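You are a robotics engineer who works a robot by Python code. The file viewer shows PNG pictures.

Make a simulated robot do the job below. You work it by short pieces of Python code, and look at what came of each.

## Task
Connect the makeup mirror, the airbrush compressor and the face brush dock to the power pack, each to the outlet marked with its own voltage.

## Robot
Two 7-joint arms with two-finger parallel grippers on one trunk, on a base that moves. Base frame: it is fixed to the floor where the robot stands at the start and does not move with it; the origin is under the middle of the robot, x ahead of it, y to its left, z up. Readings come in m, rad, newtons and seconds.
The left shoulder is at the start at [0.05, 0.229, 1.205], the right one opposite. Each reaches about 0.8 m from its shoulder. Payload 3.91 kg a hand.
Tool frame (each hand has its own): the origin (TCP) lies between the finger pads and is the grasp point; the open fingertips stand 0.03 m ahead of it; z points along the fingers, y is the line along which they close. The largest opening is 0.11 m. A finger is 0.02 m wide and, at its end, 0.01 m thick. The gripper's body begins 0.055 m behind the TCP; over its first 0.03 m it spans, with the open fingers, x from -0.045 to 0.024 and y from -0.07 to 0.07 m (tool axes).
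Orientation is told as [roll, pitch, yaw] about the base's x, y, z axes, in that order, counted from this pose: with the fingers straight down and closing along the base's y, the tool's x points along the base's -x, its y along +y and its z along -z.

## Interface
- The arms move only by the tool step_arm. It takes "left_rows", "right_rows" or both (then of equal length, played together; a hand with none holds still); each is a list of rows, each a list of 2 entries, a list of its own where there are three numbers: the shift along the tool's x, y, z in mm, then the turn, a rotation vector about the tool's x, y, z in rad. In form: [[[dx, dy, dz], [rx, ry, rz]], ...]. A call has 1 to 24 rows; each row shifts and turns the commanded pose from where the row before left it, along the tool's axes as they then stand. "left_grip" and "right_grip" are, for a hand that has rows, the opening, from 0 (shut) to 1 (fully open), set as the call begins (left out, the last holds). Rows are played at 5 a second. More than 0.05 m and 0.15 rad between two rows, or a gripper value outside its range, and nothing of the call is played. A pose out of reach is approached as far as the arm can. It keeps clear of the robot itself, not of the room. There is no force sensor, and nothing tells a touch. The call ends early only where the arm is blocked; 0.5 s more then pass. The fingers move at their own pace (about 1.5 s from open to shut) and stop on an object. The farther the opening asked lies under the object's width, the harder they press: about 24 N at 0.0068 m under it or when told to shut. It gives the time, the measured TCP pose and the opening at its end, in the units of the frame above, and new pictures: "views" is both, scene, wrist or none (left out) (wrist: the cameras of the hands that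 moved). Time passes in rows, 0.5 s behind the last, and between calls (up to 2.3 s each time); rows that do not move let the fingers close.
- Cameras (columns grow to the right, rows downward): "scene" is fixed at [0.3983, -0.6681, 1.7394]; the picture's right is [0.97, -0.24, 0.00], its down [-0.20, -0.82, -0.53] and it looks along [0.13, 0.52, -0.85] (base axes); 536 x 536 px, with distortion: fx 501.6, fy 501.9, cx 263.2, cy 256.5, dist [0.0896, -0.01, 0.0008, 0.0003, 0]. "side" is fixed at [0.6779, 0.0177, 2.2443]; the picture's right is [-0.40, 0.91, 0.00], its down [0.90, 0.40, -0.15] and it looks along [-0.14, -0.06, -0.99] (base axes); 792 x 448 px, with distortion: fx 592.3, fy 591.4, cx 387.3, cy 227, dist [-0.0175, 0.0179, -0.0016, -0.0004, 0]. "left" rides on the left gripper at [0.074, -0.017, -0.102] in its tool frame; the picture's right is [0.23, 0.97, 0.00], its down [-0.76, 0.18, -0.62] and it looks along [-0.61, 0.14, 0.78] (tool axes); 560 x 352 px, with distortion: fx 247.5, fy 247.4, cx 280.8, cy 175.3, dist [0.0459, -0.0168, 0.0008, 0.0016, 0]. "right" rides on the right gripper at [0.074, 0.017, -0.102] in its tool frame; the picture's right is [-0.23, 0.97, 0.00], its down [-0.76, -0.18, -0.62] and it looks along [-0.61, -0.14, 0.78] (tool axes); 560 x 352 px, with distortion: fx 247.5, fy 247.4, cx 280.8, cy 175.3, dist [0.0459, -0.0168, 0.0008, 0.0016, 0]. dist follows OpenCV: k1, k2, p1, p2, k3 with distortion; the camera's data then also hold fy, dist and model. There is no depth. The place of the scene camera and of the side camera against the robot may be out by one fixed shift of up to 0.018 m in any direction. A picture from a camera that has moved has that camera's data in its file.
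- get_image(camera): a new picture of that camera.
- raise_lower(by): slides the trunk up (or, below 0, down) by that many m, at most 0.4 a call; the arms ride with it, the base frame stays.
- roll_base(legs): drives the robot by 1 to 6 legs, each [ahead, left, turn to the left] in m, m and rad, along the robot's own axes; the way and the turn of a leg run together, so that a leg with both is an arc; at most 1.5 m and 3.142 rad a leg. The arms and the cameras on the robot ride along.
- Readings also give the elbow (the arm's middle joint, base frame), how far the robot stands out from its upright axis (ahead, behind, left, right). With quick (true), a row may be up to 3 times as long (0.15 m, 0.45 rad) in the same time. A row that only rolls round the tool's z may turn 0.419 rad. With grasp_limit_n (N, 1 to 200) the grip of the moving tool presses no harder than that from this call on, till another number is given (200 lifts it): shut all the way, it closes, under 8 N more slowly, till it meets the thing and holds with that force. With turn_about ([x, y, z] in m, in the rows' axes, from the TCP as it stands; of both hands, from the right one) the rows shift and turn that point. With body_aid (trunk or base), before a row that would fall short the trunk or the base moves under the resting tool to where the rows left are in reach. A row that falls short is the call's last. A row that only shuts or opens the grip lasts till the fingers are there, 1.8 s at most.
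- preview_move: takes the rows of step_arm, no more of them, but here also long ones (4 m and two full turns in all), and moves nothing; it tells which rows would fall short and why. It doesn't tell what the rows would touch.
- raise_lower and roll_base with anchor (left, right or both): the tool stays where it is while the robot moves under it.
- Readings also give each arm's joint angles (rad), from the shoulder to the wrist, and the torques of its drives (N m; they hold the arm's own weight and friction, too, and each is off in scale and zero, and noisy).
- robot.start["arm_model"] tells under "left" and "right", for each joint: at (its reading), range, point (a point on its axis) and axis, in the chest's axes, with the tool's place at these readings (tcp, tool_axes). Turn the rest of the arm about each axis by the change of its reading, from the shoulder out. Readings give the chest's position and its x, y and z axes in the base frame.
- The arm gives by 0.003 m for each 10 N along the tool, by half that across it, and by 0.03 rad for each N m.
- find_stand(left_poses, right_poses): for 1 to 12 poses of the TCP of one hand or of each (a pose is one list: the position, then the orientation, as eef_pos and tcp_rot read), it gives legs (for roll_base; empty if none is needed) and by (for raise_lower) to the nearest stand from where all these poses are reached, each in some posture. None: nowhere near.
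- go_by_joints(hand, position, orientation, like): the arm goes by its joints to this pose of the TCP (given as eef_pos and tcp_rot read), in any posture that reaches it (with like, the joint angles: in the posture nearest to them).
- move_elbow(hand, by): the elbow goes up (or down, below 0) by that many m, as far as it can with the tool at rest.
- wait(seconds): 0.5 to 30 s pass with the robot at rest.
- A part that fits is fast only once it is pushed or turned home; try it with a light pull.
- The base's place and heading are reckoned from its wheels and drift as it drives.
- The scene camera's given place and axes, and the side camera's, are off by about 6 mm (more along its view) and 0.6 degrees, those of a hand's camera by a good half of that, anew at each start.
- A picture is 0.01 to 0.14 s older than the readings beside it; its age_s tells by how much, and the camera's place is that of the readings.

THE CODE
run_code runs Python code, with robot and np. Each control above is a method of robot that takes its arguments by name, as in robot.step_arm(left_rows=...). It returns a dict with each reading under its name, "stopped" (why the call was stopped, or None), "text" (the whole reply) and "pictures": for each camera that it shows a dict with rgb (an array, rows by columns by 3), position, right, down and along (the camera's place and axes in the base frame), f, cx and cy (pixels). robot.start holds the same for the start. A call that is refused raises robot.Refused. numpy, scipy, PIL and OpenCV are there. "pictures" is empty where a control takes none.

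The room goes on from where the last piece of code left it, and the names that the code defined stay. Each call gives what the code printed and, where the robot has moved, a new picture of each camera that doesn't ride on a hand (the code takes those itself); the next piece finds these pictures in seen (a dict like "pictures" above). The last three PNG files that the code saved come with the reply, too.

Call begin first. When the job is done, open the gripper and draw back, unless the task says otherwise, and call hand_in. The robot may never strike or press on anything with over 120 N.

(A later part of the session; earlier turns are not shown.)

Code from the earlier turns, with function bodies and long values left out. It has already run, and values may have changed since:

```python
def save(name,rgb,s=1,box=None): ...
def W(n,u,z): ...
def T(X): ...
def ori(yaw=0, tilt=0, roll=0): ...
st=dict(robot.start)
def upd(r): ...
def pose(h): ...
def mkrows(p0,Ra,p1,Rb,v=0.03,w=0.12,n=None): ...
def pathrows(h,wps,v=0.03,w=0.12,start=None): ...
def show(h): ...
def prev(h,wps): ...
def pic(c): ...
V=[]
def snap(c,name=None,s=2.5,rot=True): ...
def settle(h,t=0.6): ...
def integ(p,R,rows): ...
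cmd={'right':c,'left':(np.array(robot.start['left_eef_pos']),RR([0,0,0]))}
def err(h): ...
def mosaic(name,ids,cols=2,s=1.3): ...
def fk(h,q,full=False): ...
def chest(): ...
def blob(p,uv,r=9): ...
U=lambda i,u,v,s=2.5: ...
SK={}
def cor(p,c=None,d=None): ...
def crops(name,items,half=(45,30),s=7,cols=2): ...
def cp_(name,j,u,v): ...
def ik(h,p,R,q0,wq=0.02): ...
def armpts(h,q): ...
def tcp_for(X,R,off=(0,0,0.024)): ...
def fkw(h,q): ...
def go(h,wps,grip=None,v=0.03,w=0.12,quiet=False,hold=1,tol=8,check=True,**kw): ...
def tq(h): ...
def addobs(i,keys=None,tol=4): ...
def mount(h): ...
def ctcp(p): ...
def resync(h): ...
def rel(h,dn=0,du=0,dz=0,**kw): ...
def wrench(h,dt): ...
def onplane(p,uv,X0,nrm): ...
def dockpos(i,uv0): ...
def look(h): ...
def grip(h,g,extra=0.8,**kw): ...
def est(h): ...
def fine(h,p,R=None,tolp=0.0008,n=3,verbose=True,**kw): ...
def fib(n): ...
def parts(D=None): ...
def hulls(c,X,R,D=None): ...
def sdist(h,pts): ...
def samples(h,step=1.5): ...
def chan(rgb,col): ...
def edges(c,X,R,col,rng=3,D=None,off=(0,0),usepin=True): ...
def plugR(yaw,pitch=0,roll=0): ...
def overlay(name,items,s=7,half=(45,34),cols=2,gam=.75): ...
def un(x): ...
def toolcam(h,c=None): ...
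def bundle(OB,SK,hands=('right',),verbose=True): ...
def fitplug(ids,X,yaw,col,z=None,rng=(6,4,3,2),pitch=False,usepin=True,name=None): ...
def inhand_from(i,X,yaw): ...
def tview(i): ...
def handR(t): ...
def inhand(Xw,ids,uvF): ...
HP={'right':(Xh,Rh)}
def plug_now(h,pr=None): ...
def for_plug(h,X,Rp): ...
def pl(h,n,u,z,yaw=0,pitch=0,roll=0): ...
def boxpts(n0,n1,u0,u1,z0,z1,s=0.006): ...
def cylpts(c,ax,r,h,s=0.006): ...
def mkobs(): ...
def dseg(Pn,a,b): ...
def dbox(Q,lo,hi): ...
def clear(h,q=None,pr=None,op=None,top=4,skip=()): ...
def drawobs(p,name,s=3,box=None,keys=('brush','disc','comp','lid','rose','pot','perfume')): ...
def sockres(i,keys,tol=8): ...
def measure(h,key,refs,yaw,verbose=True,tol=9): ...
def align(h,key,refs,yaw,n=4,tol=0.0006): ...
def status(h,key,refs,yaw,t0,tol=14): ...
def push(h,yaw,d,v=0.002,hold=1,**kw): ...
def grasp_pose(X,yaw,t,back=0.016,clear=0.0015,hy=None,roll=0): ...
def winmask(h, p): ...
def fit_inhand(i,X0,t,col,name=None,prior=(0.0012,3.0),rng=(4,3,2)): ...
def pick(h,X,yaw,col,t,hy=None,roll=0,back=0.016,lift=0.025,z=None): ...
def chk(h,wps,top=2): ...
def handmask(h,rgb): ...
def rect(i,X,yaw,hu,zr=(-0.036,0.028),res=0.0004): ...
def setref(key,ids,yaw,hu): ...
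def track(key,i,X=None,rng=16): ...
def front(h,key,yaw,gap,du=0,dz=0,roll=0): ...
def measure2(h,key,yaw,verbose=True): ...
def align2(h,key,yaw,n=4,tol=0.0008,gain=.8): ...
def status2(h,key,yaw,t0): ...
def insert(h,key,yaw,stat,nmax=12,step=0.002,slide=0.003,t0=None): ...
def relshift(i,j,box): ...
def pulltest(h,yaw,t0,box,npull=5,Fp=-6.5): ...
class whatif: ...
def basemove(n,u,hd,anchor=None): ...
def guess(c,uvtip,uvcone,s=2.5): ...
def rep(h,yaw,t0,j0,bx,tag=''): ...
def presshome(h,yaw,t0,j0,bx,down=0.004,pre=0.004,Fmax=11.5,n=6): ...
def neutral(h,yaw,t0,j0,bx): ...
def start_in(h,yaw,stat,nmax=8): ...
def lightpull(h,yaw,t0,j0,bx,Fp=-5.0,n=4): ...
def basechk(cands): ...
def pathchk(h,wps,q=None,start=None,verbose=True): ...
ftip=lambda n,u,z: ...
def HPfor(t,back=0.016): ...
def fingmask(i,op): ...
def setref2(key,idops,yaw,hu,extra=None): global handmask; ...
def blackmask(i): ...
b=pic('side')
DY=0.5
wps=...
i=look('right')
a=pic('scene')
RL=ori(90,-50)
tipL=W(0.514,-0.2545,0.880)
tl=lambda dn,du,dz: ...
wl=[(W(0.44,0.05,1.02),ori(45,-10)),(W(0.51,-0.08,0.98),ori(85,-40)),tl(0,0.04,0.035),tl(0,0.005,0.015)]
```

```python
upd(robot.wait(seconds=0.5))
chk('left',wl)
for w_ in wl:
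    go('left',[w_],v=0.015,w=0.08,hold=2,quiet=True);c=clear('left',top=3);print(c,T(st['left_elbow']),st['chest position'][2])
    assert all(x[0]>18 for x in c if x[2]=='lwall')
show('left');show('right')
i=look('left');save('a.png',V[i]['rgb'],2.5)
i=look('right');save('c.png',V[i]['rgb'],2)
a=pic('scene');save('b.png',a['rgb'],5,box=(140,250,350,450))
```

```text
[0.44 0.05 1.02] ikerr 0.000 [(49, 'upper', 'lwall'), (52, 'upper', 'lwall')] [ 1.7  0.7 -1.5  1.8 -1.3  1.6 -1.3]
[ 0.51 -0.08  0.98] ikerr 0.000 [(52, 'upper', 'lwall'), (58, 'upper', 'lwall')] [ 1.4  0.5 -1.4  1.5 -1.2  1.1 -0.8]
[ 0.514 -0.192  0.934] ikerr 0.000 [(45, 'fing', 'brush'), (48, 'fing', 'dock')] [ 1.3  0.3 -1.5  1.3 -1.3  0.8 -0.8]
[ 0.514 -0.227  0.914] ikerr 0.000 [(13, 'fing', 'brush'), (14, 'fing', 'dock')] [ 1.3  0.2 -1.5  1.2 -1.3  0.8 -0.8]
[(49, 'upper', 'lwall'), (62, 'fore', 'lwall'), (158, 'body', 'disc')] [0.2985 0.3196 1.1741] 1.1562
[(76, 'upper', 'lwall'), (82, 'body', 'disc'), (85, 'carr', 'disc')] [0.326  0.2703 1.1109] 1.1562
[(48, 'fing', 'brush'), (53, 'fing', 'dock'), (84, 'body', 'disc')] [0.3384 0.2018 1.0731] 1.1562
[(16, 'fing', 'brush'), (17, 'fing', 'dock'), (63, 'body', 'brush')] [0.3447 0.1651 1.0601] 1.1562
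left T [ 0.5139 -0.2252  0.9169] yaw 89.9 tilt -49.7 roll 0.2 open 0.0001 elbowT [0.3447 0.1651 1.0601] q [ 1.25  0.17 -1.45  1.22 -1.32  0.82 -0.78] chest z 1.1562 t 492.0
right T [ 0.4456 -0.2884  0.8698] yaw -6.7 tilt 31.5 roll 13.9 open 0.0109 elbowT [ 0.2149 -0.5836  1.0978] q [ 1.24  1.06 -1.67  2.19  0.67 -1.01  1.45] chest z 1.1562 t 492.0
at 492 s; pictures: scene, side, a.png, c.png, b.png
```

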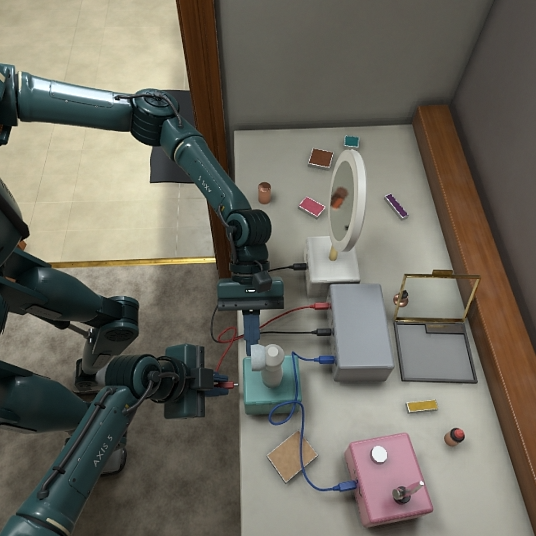

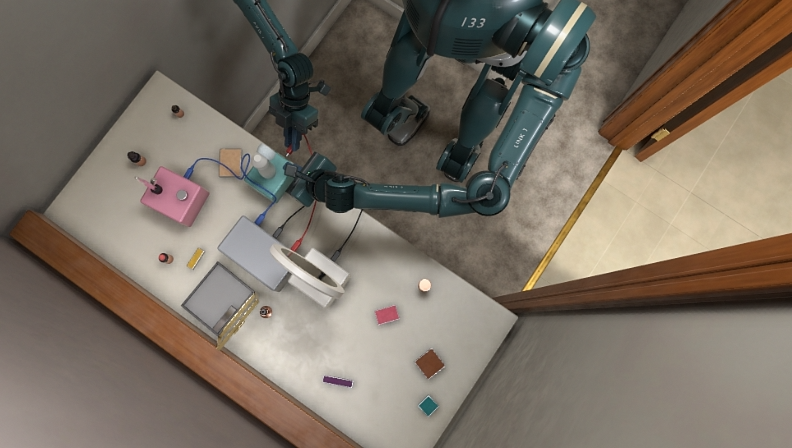

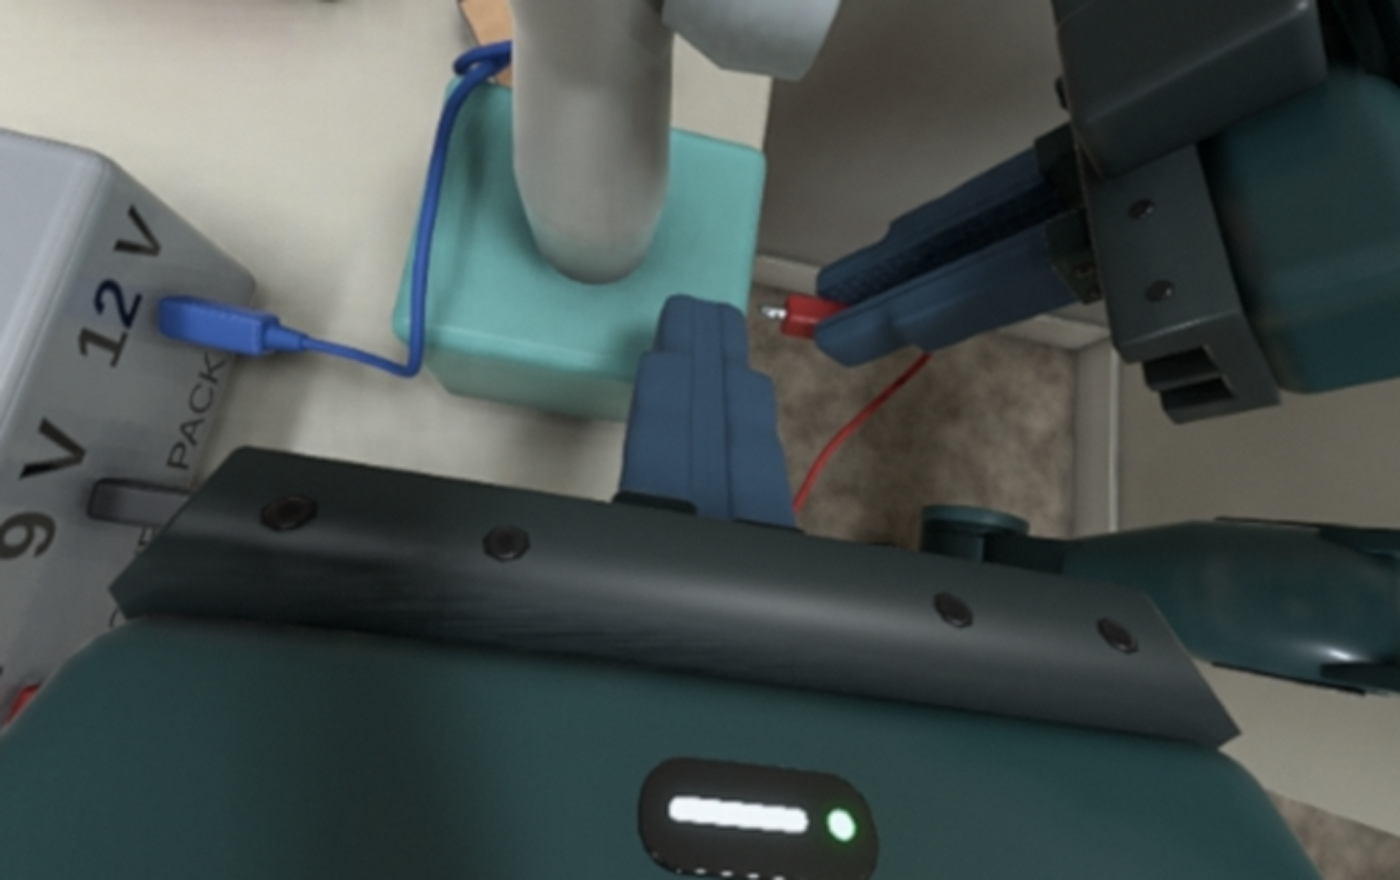

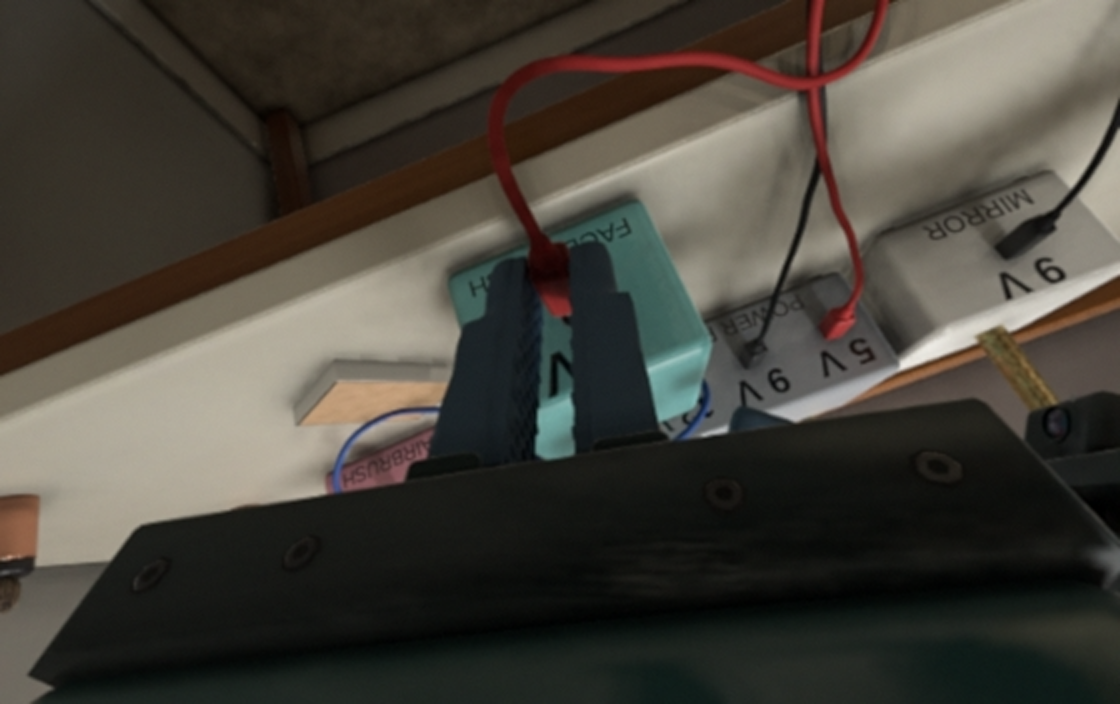

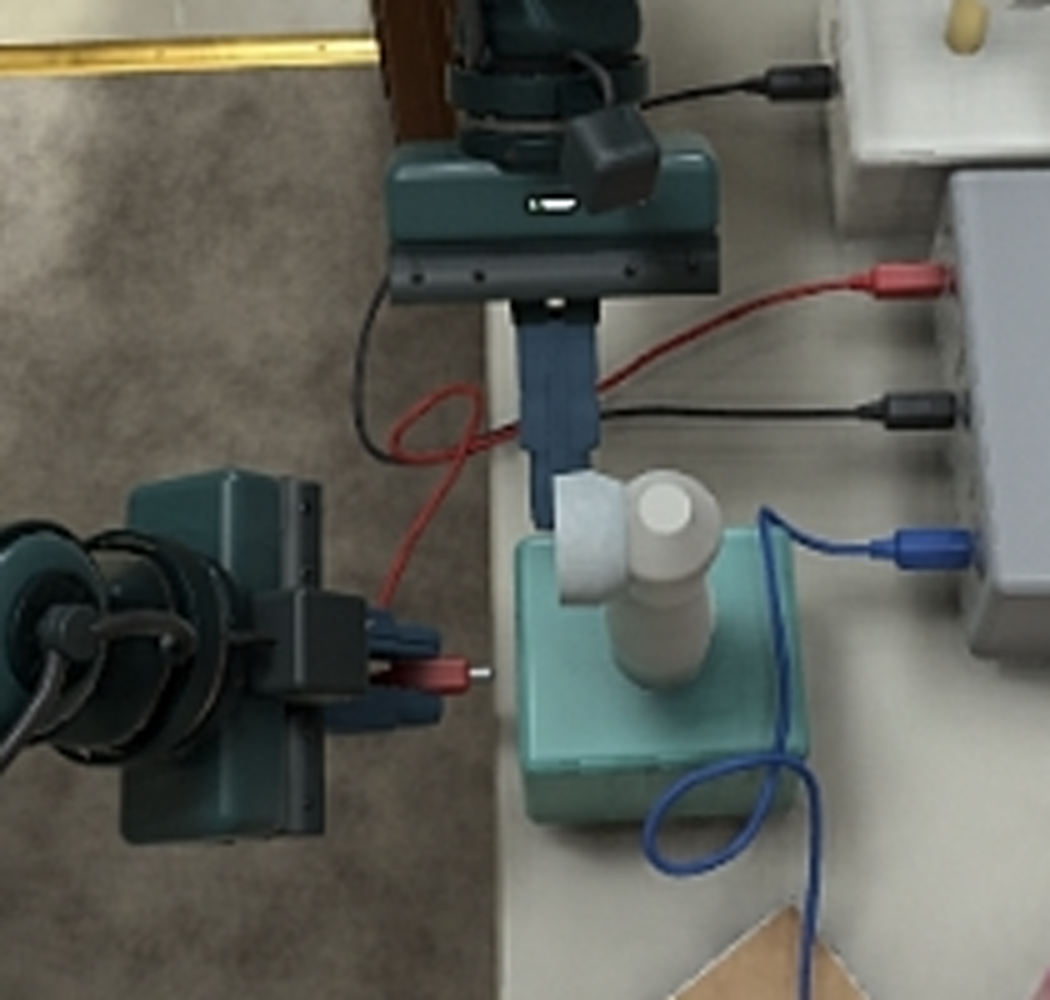

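```python
go('left',[tl(-0.001,-0.003,0.006)],v=0.005,hold=2,quiet=True)
fine('left',*tl(-0.001,-0.003,0.006),n=2,tolp=0.0012)
tL=tq('left')
for k in range(10):
    rel('left',dz=-0.0015,v=0.002,hold=2,quiet=True,tol=12)
    F=wrench('left',tq('left')-tL);print(k,T(est('left')[0]),np.round(err('left')[0],1),np.round(F,1))
    if F[2]<-9.5: break
i=look('left');save('a.png',V[i]['rgb'],5,box=(150,20,400,200))
measure2('right','dock',DY)
```

```text
fine 1 [0.6114 0.2058 0.1722] [ 0.1545 -0.3791  0.3036]
0 [ 0.5132 -0.2355  0.9018] [-0.3  0.1  2.5] [ 0.5 -0.6 -0.3]
1 [ 0.5128 -0.2346  0.9017] [0.3 1.3 3.7] [ 1.8 -2.8 -0.9]
2 [ 0.5124 -0.2339  0.9007] [-0.7  2.9  3.3] [ 1.3 -1.1 -0.7]
3 [ 0.5133 -0.2354  0.8991] [0.1 0.7 3.6] [ 0.5 -1.5 -1.5]
4 [ 0.5131 -0.2356  0.8987] [0.2 0.6 5. ] [ 0.9 -1.3 -4.3]
5 [ 0.5133 -0.2372  0.8987] [ 0.4 -0.7  6.5] [ 0.  -0.5 -7.1]
6 [ 0.5137 -0.2369  0.8988] [ 0.4 -0.4  7.9] [ 1.1 -0.9 -9. ]
7 [ 0.5134 -0.2368  0.8984] [ 0.7 -0.2  9.4] [  1.2  -0.6 -10.5]
252 ncc 0.94 face [-0.3  0.3] lat err u,z [-1.1 -1.2] body gap 16.2 axis yaw 0.0 pitch 0.4
at 500 s; pictures: scene, side, a.png
```

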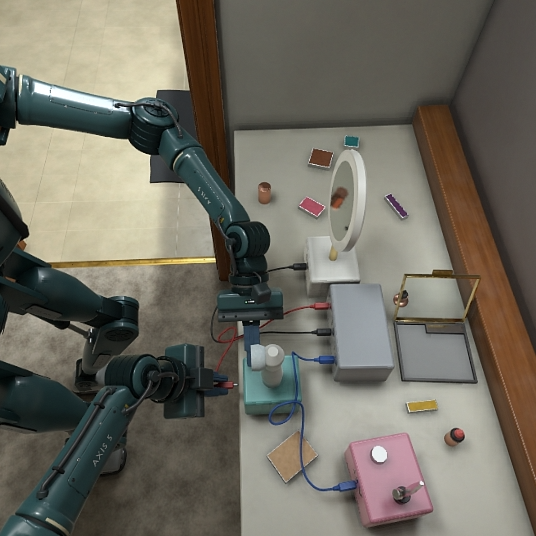

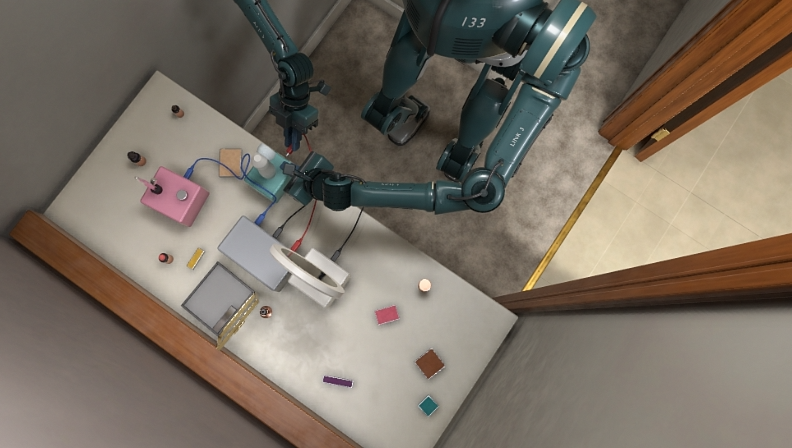

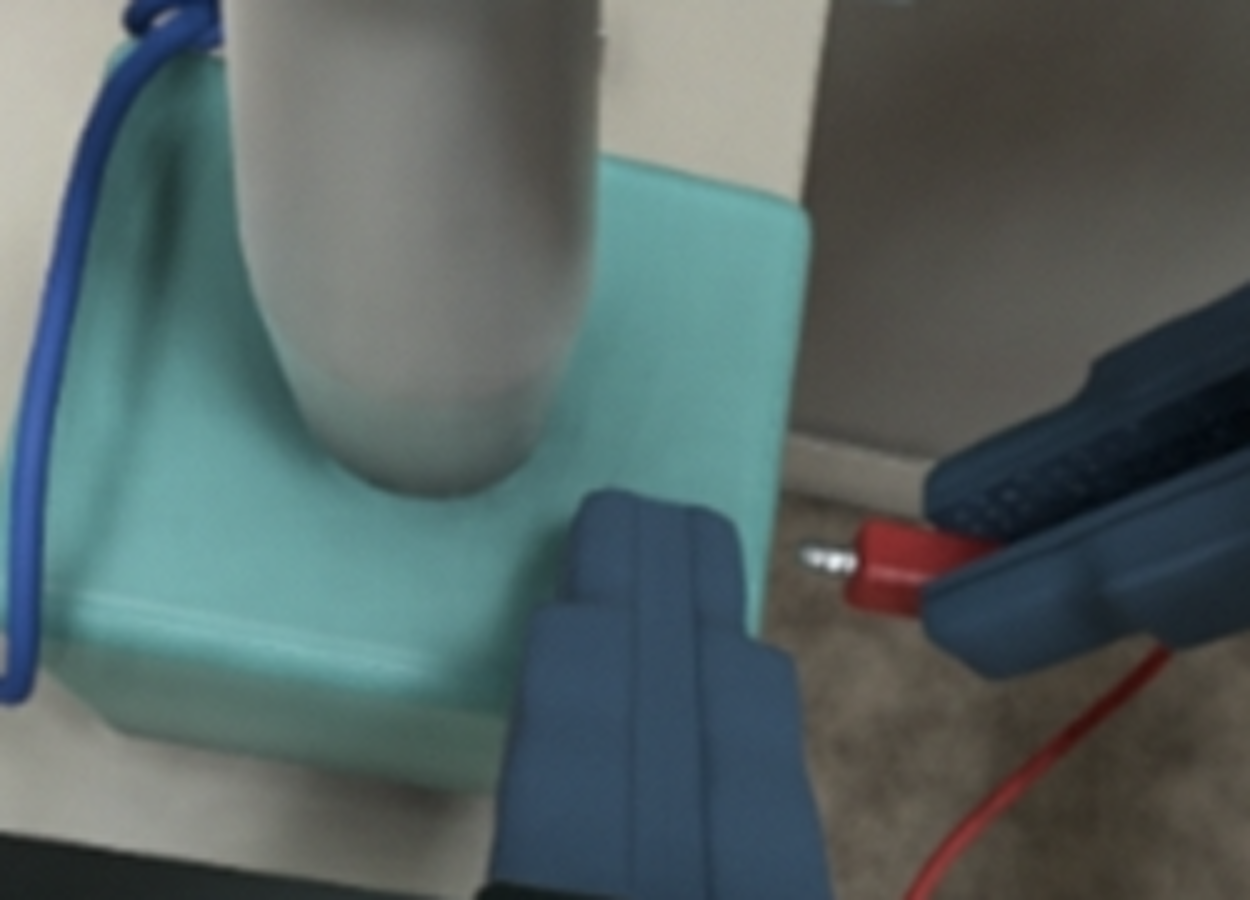

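```python
e,gap=align2('right','dock',DY,n=5,tol=0.0007,gain=0.7)
print('left F',wrench('left',tq('left')-tL))
if np.linalg.norm(e)<0.0011:
    t0,e,Fo=start_in('right',DY,lambda t0:status2('right','dock',DY,t0))
print('left F',wrench('left',tq('left')-tL))
il=look('left');save('a.png',V[il]['rgb'],5,box=(150,20,400,200))
i=look('right');save('b.png',V[i]['rgb'],5,box=(190,70,380,230))
```

```text
253 ncc 0.94 face [-0.3  0.3] lat err u,z [-1.1 -1.2] body gap 16.2 axis yaw 0.0 pitch 0.4
254 ncc 0.84 face [-1. -1.] lat err u,z [-0.2 -1.8] body gap 16.8 axis yaw -0.0 pitch 0.3
255 ncc 0.94 face [-0.3  0.3] lat err u,z [-0.4  0.2] body gap 16.0 axis yaw 0.1 pitch 0.3
left F [  1.0907  -0.8006 -10.1823]
256 plug n -12.1 box shift [-0.7 -0.1] rel [11.4 -0.5  1.4] F [-1.3 -0.5  1. ] lag [-0.7  0.9  1.1] ncc 0.93 [285.6 158.2]
257 plug n -9.9 box shift [-0.2  1. ] rel [9.7 0.4 2. ] F [-1.2 -2.   2.3] lag [0.1 0.3 0.4] ncc 0.93 [286.8 157.5]
258 plug n -7.4 box shift [ 0.9 -0.7] rel [ 8.3 -0.   0.3] F [ 0.2 -0.8 -1.7] lag [-0.5  0.6  0. ] ncc 0.90 [285.  154.8]
259 plug n -7.3 box shift [ 0.3 -1. ] rel [7.6 0.1 0.3] F [ 3.5  0.6 -3. ] lag [-2.3  1.7  1.8] ncc 0.93 [284.9 154.4]
260 plug n -6.1 box shift [-0.7  0.4] rel [5.4 0.1 1.1] F [ 4.4  1.3 -2.8] lag [-2.4 -0.2  2.1] ncc 0.94 [284.9 154.2]
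261 plug n -5.7 box shift [0.7 0.3] rel [ 6.4  0.1 -0.1] F [ 4.7  1.9 -1.1] lag [-3.   1.1  2.1] ncc 0.94 [284.5 153.2]
left F [ 0.9837 -1.2665 -9.3474]
at 507 s; pictures: scene, side, a.png, b.png
```

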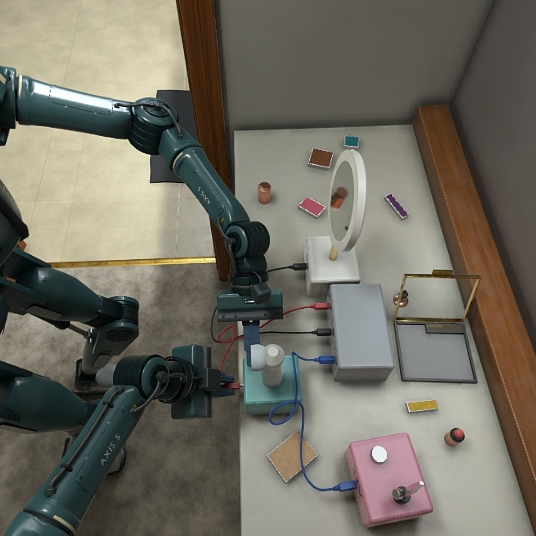

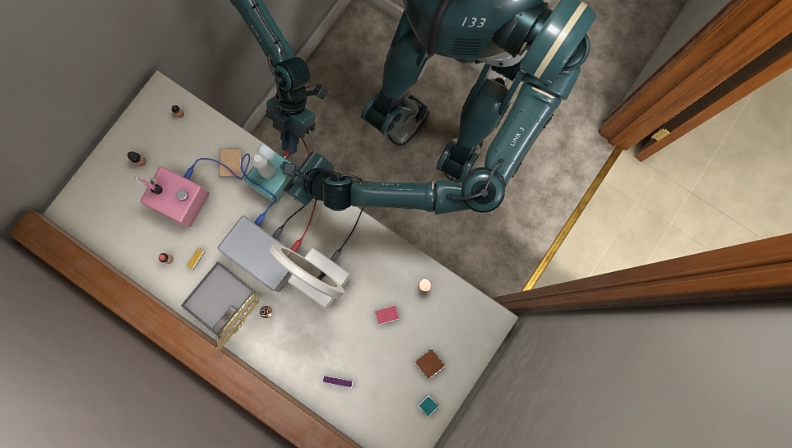

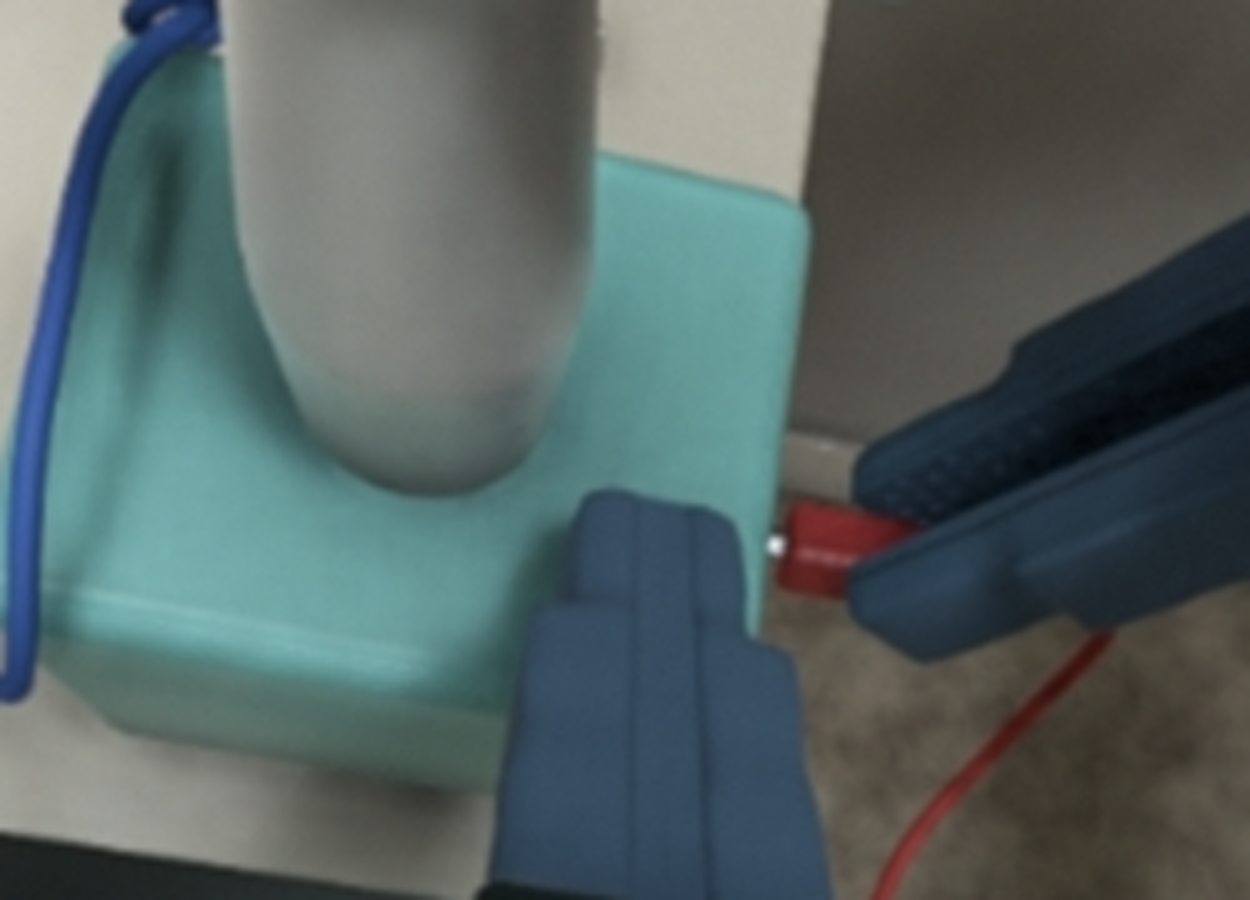

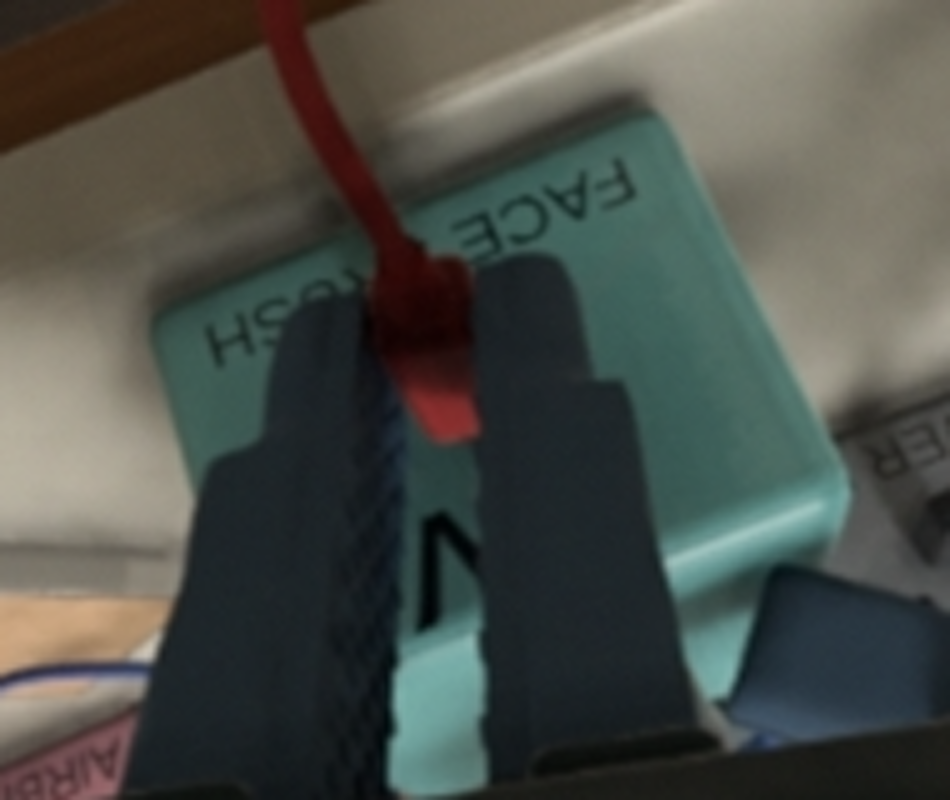

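```python
j0=i;bx=(290,97,320,117);jl0=il;ils=[il]
rel('right',dz=-0.001,quiet=True,tol=12)
for k in range(7):
    push('right',DY,0.0015,tol=14);Fo=rep('right',DY,t0,j0,bx,'push');il=look('left');ils.append(il)
    s=relshift(jl0,il,(280,46,318,72));print('    dock corner shift in left view',s,'left F',np.round(wrench('left',tq('left')-tL),1))
    if Fo[0]>12.5 or abs(s[0])>4: break
status2('right','dock',DY,t0)
crops('a.png',[(k,(312,128)) for k in ils],half=(25,25),s=7,cols=4)
```

```text
push 264 F [ 6.8  1.5 -4.6] plug [ 487.5 -288.2  843.1] lag [-3.8 -0.5  3.2] label shift [-0.23 -1.09  0.97]
    dock corner shift in left view [-0.07 -0.23  0.99] left F [ 0.8 -1.5 -9.4]
push 266 F [ 9.6  2.5 -4.6] plug [ 488.8 -287.9  842.2] lag [-4.1  1.4  2.3] label shift [-0.35 -1.6   0.9 ]
    dock corner shift in left view [-0.11 -0.28  0.99] left F [ 1.2 -1.7 -9.4]
push 268 F [11.1  3.1 -4.6] plug [ 489.5 -288.9  842.6] lag [-4.8 -0.   2.7] label shift [-0.43 -2.09  0.92]
    dock corner shift in left view [-0.19 -0.34  0.98] left F [ 1.9 -2.7 -9.9]
push 270 F [ 9.   4.3 -6.8] plug [ 492.3 -287.8  842.7] lag [-3.6  1.2  1.3] label shift [-0.81 -4.25  0.94]
    dock corner shift in left view [-0.25 -0.25  0.98] left F [ 1.7 -2.  -9.6]
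push 272 F [ 9.8  3.3 -5.4] plug [ 492.3 -288.2  843.2] lag [-5.3  0.   3.2] label shift [-0.98 -5.02  0.96]
    dock corner shift in left view [-0.22 -0.26  0.98] left F [ 1.5 -2.  -9.4]
push 274 F [10.1  1.6 -4.2] plug [ 493.3 -288.3  842.8] lag [-6.4  0.2  3.3] label shift [-1.   -5.29  0.94]
    dock corner shift in left view [-0.32 -0.2   0.97] left F [ 1.3 -1.6 -9.4]
push 276 F [12.7  5.  -5.3] plug [ 493.1 -288.2  842.8] lag [-7.9  0.2  3.3] label shift [-0.99 -5.23  0.95]
    dock corner shift in left view [-0.46 -0.23  0.95] left F [ 1.  -1.7 -9. ]
278 plug n 1.5 box shift [-0.  -0.3] rel [-1.5  0.   0.9] F [12.7  5.  -5.3] lag [-7.9  0.2  3.3] ncc 0.92 [282.7 149.8]
at 512 s; pictures: scene, side, a.png
```

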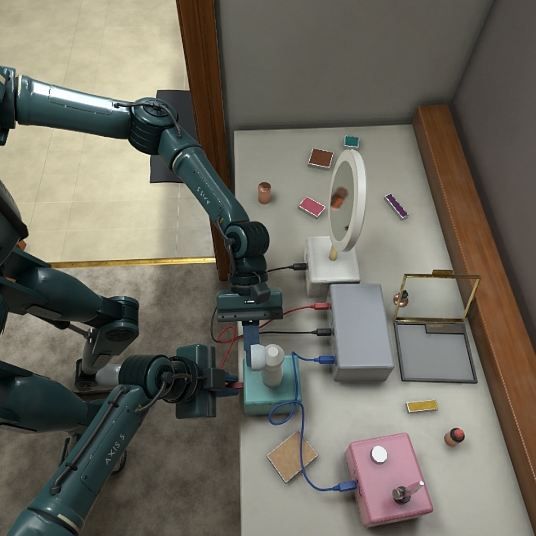

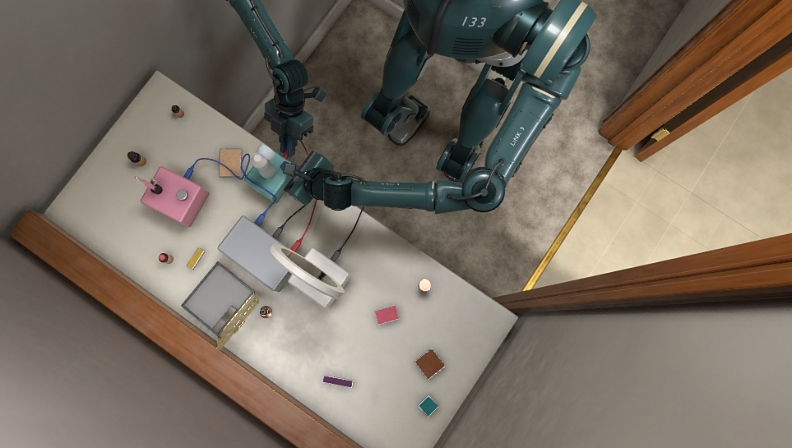

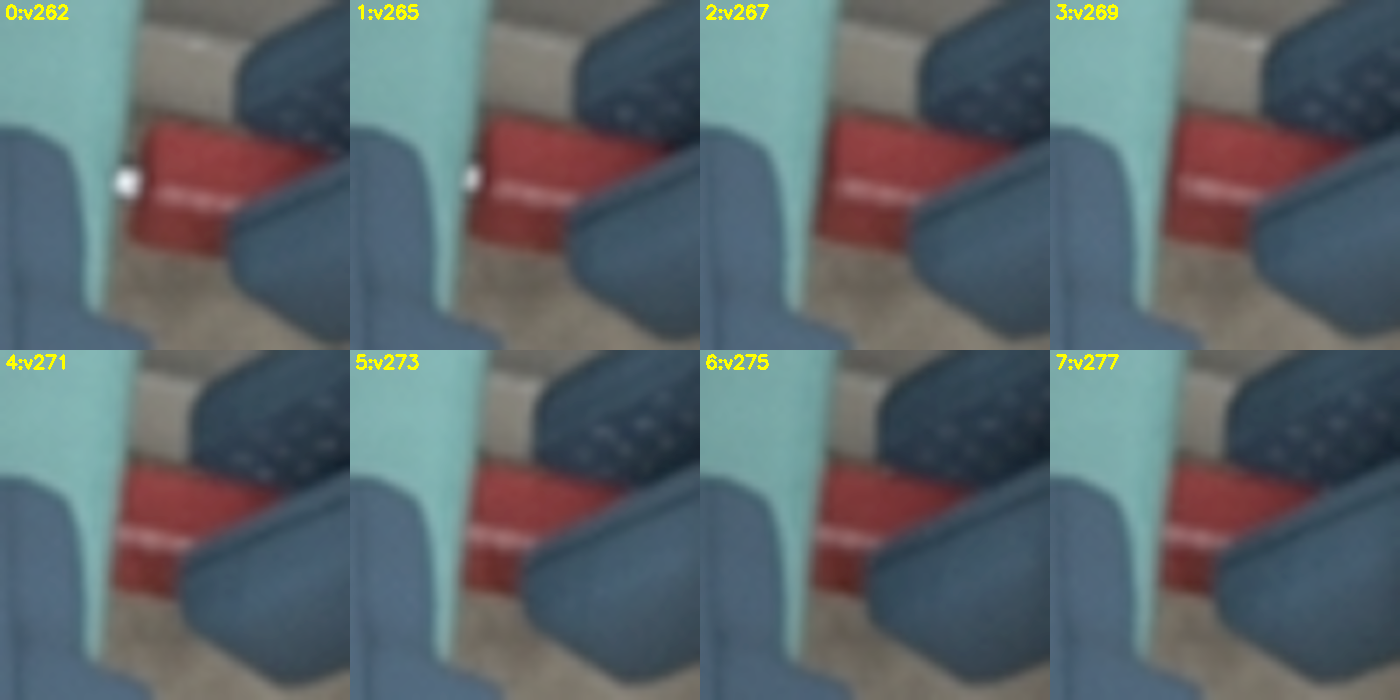

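```python
push('right',DY,0.0012,tol=14);rep('right',DY,t0,j0,bx,'push')
lightpull('right',DY,t0,j0,bx,Fp=-4.5)
il=look('left');ils.append(il);print(relshift(jl0,il,(280,46,318,72)))
push('right',DY,0.004,tol=14)
for k in range(5):
    push('right',DY,0.002,tol=14);Fo=rep('right',DY,t0,j0,bx,'push')
    if Fo[0]>10.5: break
neutral('right',DY,t0,j0,bx);neutral('right',DY,t0,j0,bx)
il=look('left');ils.append(il)
crops('a.png',[(k,(312,128)) for k in ils[-3:]],half=(25,25),s=8,cols=3)
```

```text
push 279 F [13.   5.1 -5.7] plug [ 494.  -288.1  842.3] lag [-8.   0.3  2.8] label shift [-0.97 -4.63  0.92]
neutral 280 F [-0.7 -0.4  3.1] plug [ 494.3 -287.6  842.2] lag [-2.2  0.3  0.3] label shift [-0.96 -4.81  0.94]
pull 281 F [-5.3 -3.   4.2] plug [ 493.9 -287.3  842. ] lag [-0.5  0.3  0.2] label shift [-1.01 -4.87  0.95]
[0.21 0.21 0.91]
push 283 F [6.7 1.5 3.7] plug [ 494.  -287.9  842.5] lag [-6.1  0.3  0.8] label shift [-0.88 -4.54  0.9 ]
push 284 F [8.2 1.4 3.8] plug [ 495.8 -288.2  841.3] lag [-6.1 -0.  -0.6] label shift [-0.92 -4.67  0.92]
push 285 F [8.3 2.7 2.4] plug [ 498.5 -288.6  841. ] lag [-5.1  0.2 -0.6] label shift [-1.04 -4.82  0.94]
push 286 F [9.6 2.2 3.6] plug [ 498.5 -288.6  841.1] lag [-7.   0.1 -0.6] label shift [-1.04 -4.78  0.93]
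push 287 F [10.3  4.4  1.3] plug [ 500.6 -288.8  842.5] lag [-7.2 -0.9  0.3] label shift [-1.13 -4.93  0.94]
neutral 288 F [0.3 3.  3.8] plug [ 499.9 -289.   842.1] lag [-2.2 -0.6  0.2] label shift [-1.15 -5.12  0.94]
neutral 289 F [1.8 3.6 4.1] plug [ 499.9 -289.   842.1] lag [-2.  -0.6  0.5] label shift [-1.17 -5.11  0.93]
at 521 s; pictures: scene, side, a.png
```

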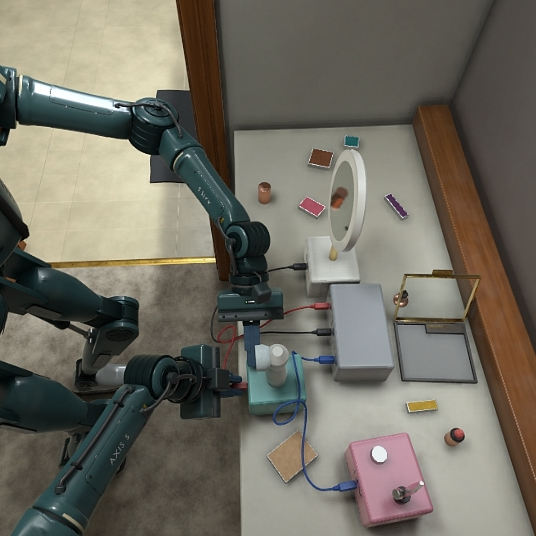

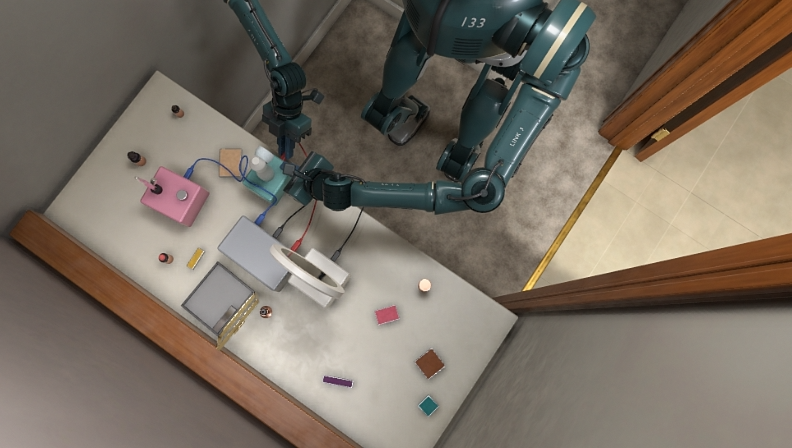

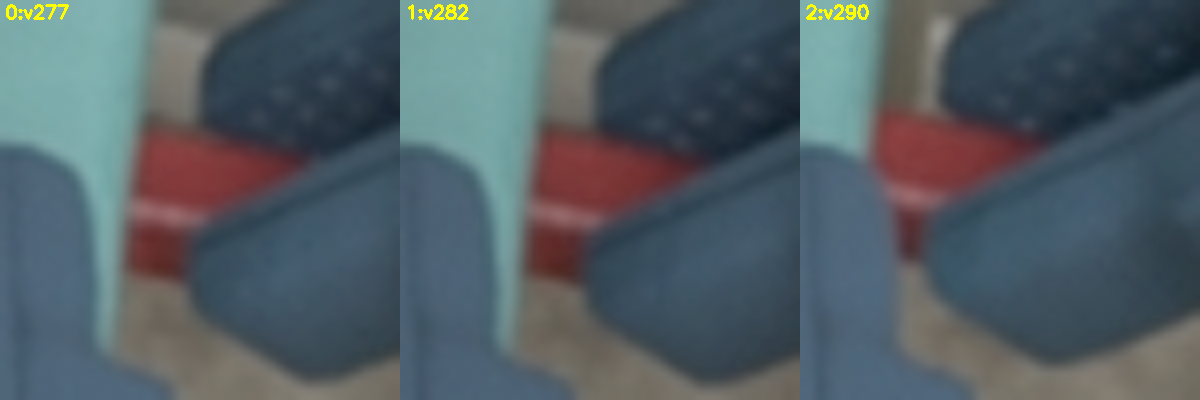

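```python
SK['dock']=SK['dock']+W(0.0065,-0.0008,0);OBS=mkobs()
grip('right',0.3,extra=1.0);resync('right')
R_=cmd['right'][1]
go('right',[(cmd['right'][0]-R_[:,2]*0.03,None)],v=0.008,hold=1,quiet=True);print(clear('right',top=2))
il=look('left');save('a.png',V[il]['rgb'],5,box=(150,20,400,200))
rel('left',dz=0.011,v=0.003,hold=1,quiet=True,tol=14)
resync('left');rel('left',du=0.03,dz=0.03,v=0.008,hold=2,quiet=True);print(clear('left',top=2))
il=look('left');save('b.png',V[il]['rgb'],2.5)
i=look('right');save('c.png',V[i]['rgb'],2.5)
```

```text
grip 0.3 t 522.0 0.0328 -> 0.0328
[(22, 'fing', 'dock'), (43, 'motor', 'brush')]
[(35, 'fing', 'brush'), (39, 'fing', 'dock')]
at 528 s; pictures: scene, side, a.png, b.png, c.png
```

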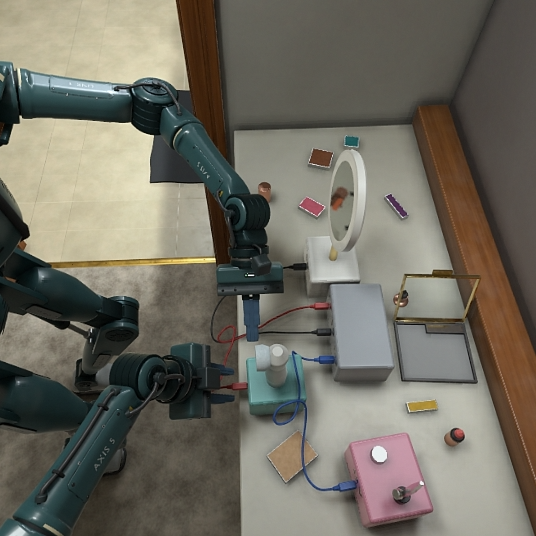

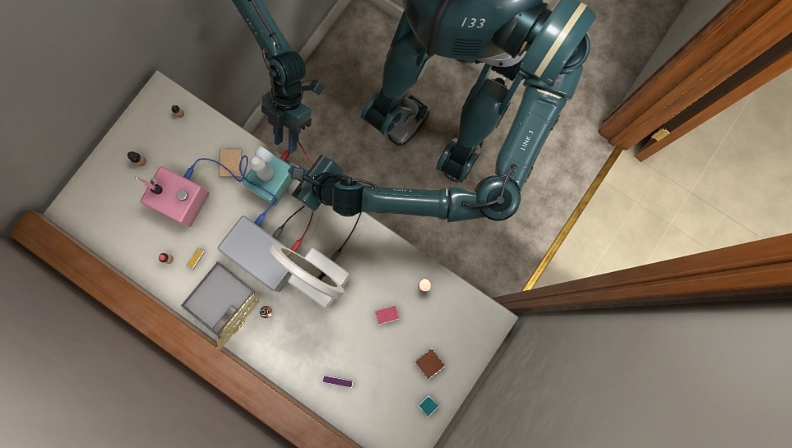

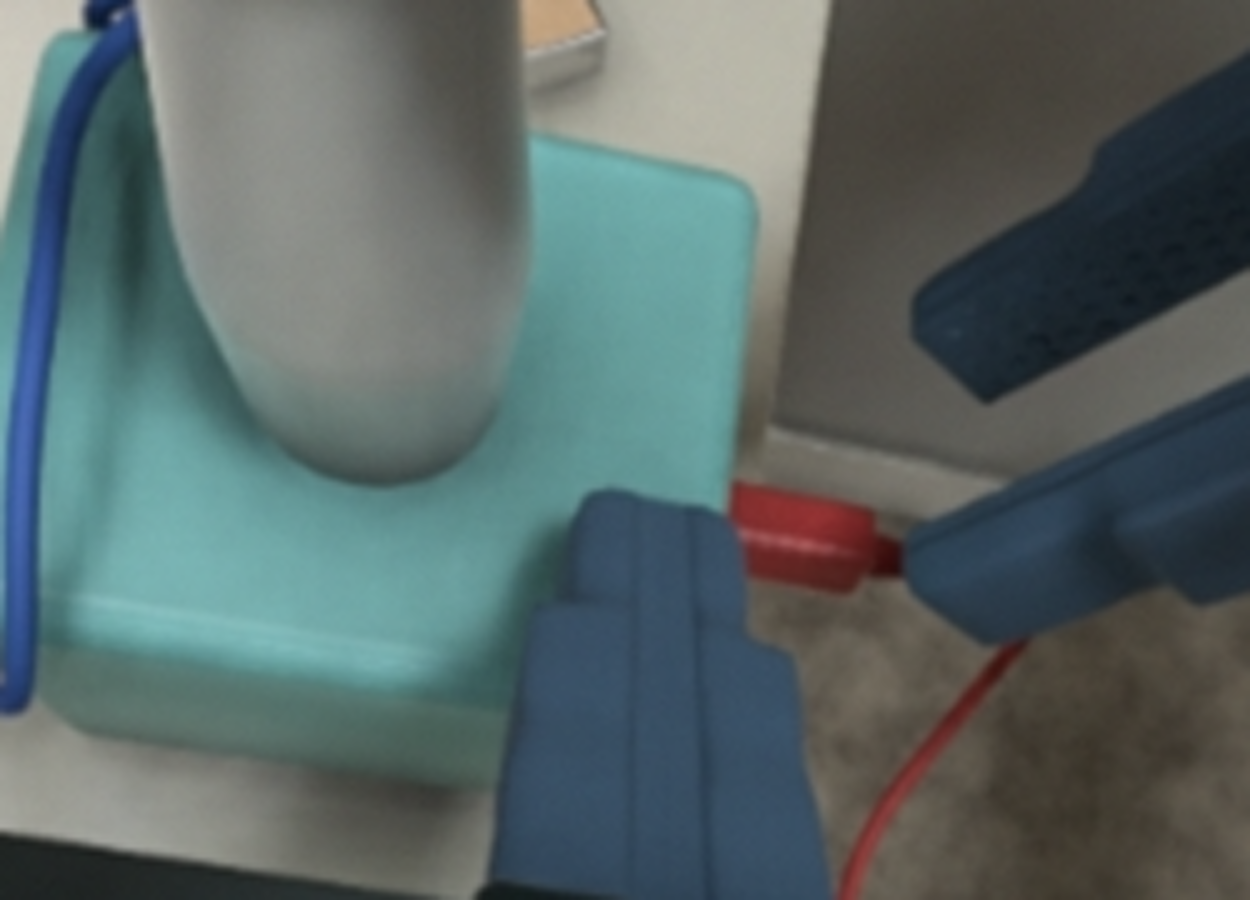

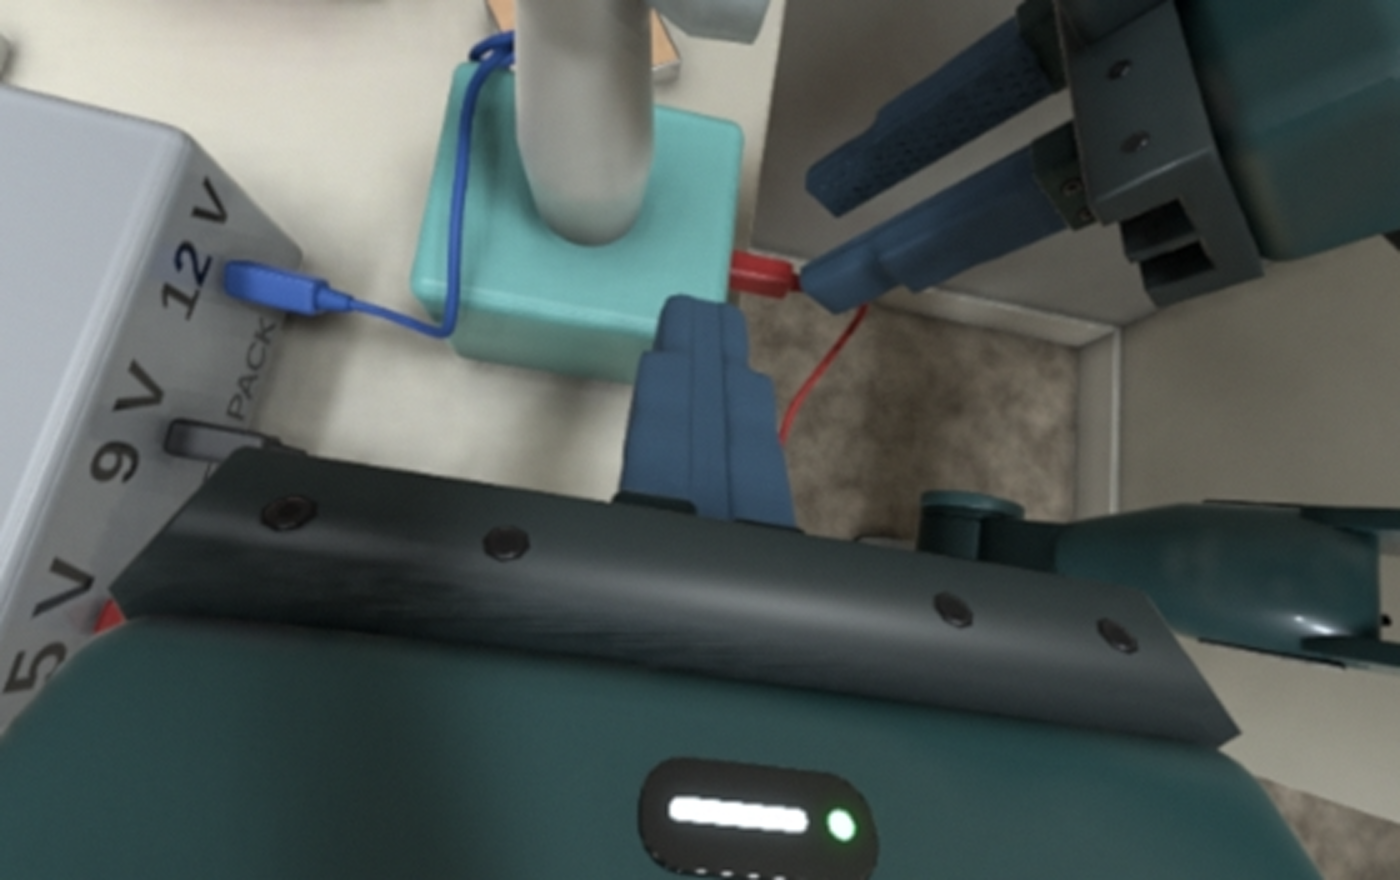

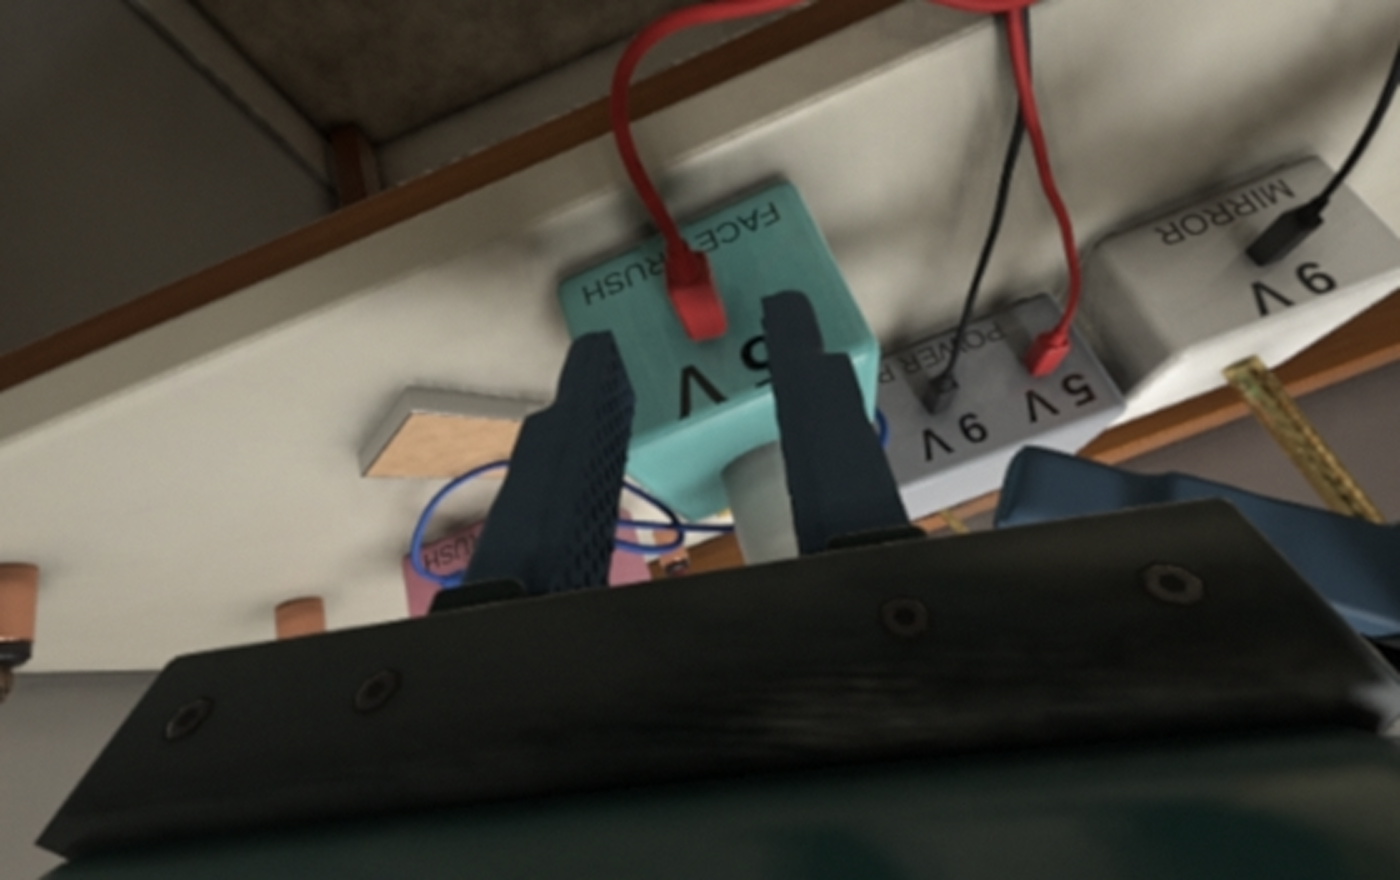

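```python
wr=[(W(0.42,-0.295,0.95),ori(0,25)),(W(0.38,-0.28,1.03),ori(0,10))]
chk('right',wr);go('right',wr,v=0.015,w=0.06,grip=1.0);print(clear('right',top=2))
wl=[(W(0.535,-0.13,0.93),RL),(W(0.535,-0.02,0.93),RL)]
chk('left',wl);ic=[]
for w_ in wl:
    go('left',[w_],v=0.015,hold=3,quiet=True);print(clear('left',top=2));ic.append(look('left'))
save('a.png',V[ic[0]]['rgb'],4,box=(0,20,340,260));save('b.png',V[ic[1]]['rgb'],4,box=(0,20,340,260))
```

```text
[ 0.42  -0.295  0.95 ] ikerr 0.000 [(47, 'fing', 'dock'), (57, 'motor', 'brush')] [ 1.5  1.  -1.6  2.3  1.  -1.4  1.3]
[ 0.38 -0.28  1.03] ikerr 0.000 [(71, 'upper', 'rwall'), (75, 'upper', 'rwall')] [ 1.7  0.9 -1.5  2.2  1.6 -1.6  1.3]
right T [ 0.3796 -0.2798  1.0311] yaw 0.3 tilt 10.3 roll 0.1 open 0.1095 elbowT [ 0.2525 -0.5648  1.1833] q [ 1.68  0.96 -1.47  2.26  1.57 -1.63  1.31] chest z 1.1582 t 530.4
[(81, 'upper', 'rwall'), (94, 'fore', 'rwall')]
[ 0.535 -0.13   0.93 ] ikerr 0.000 [(61, 'body', 'disc'), (63, 'carr', 'disc')] [ 1.2  0.4 -1.4  1.3 -1.2  0.9 -0.9]
[ 0.535 -0.02   0.93 ] ikerr 0.000 [(61, 'body', 'disc'), (62, 'carr', 'disc')] [ 1.2  0.6 -1.3  1.4 -1.1  1.  -1.1]
[(62, 'body', 'disc'), (64, 'carr', 'disc')]
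[(63, 'body', 'disc'), (66, 'carr', 'disc')]
at 535 s; pictures: scene, side, a.png, b.png
```

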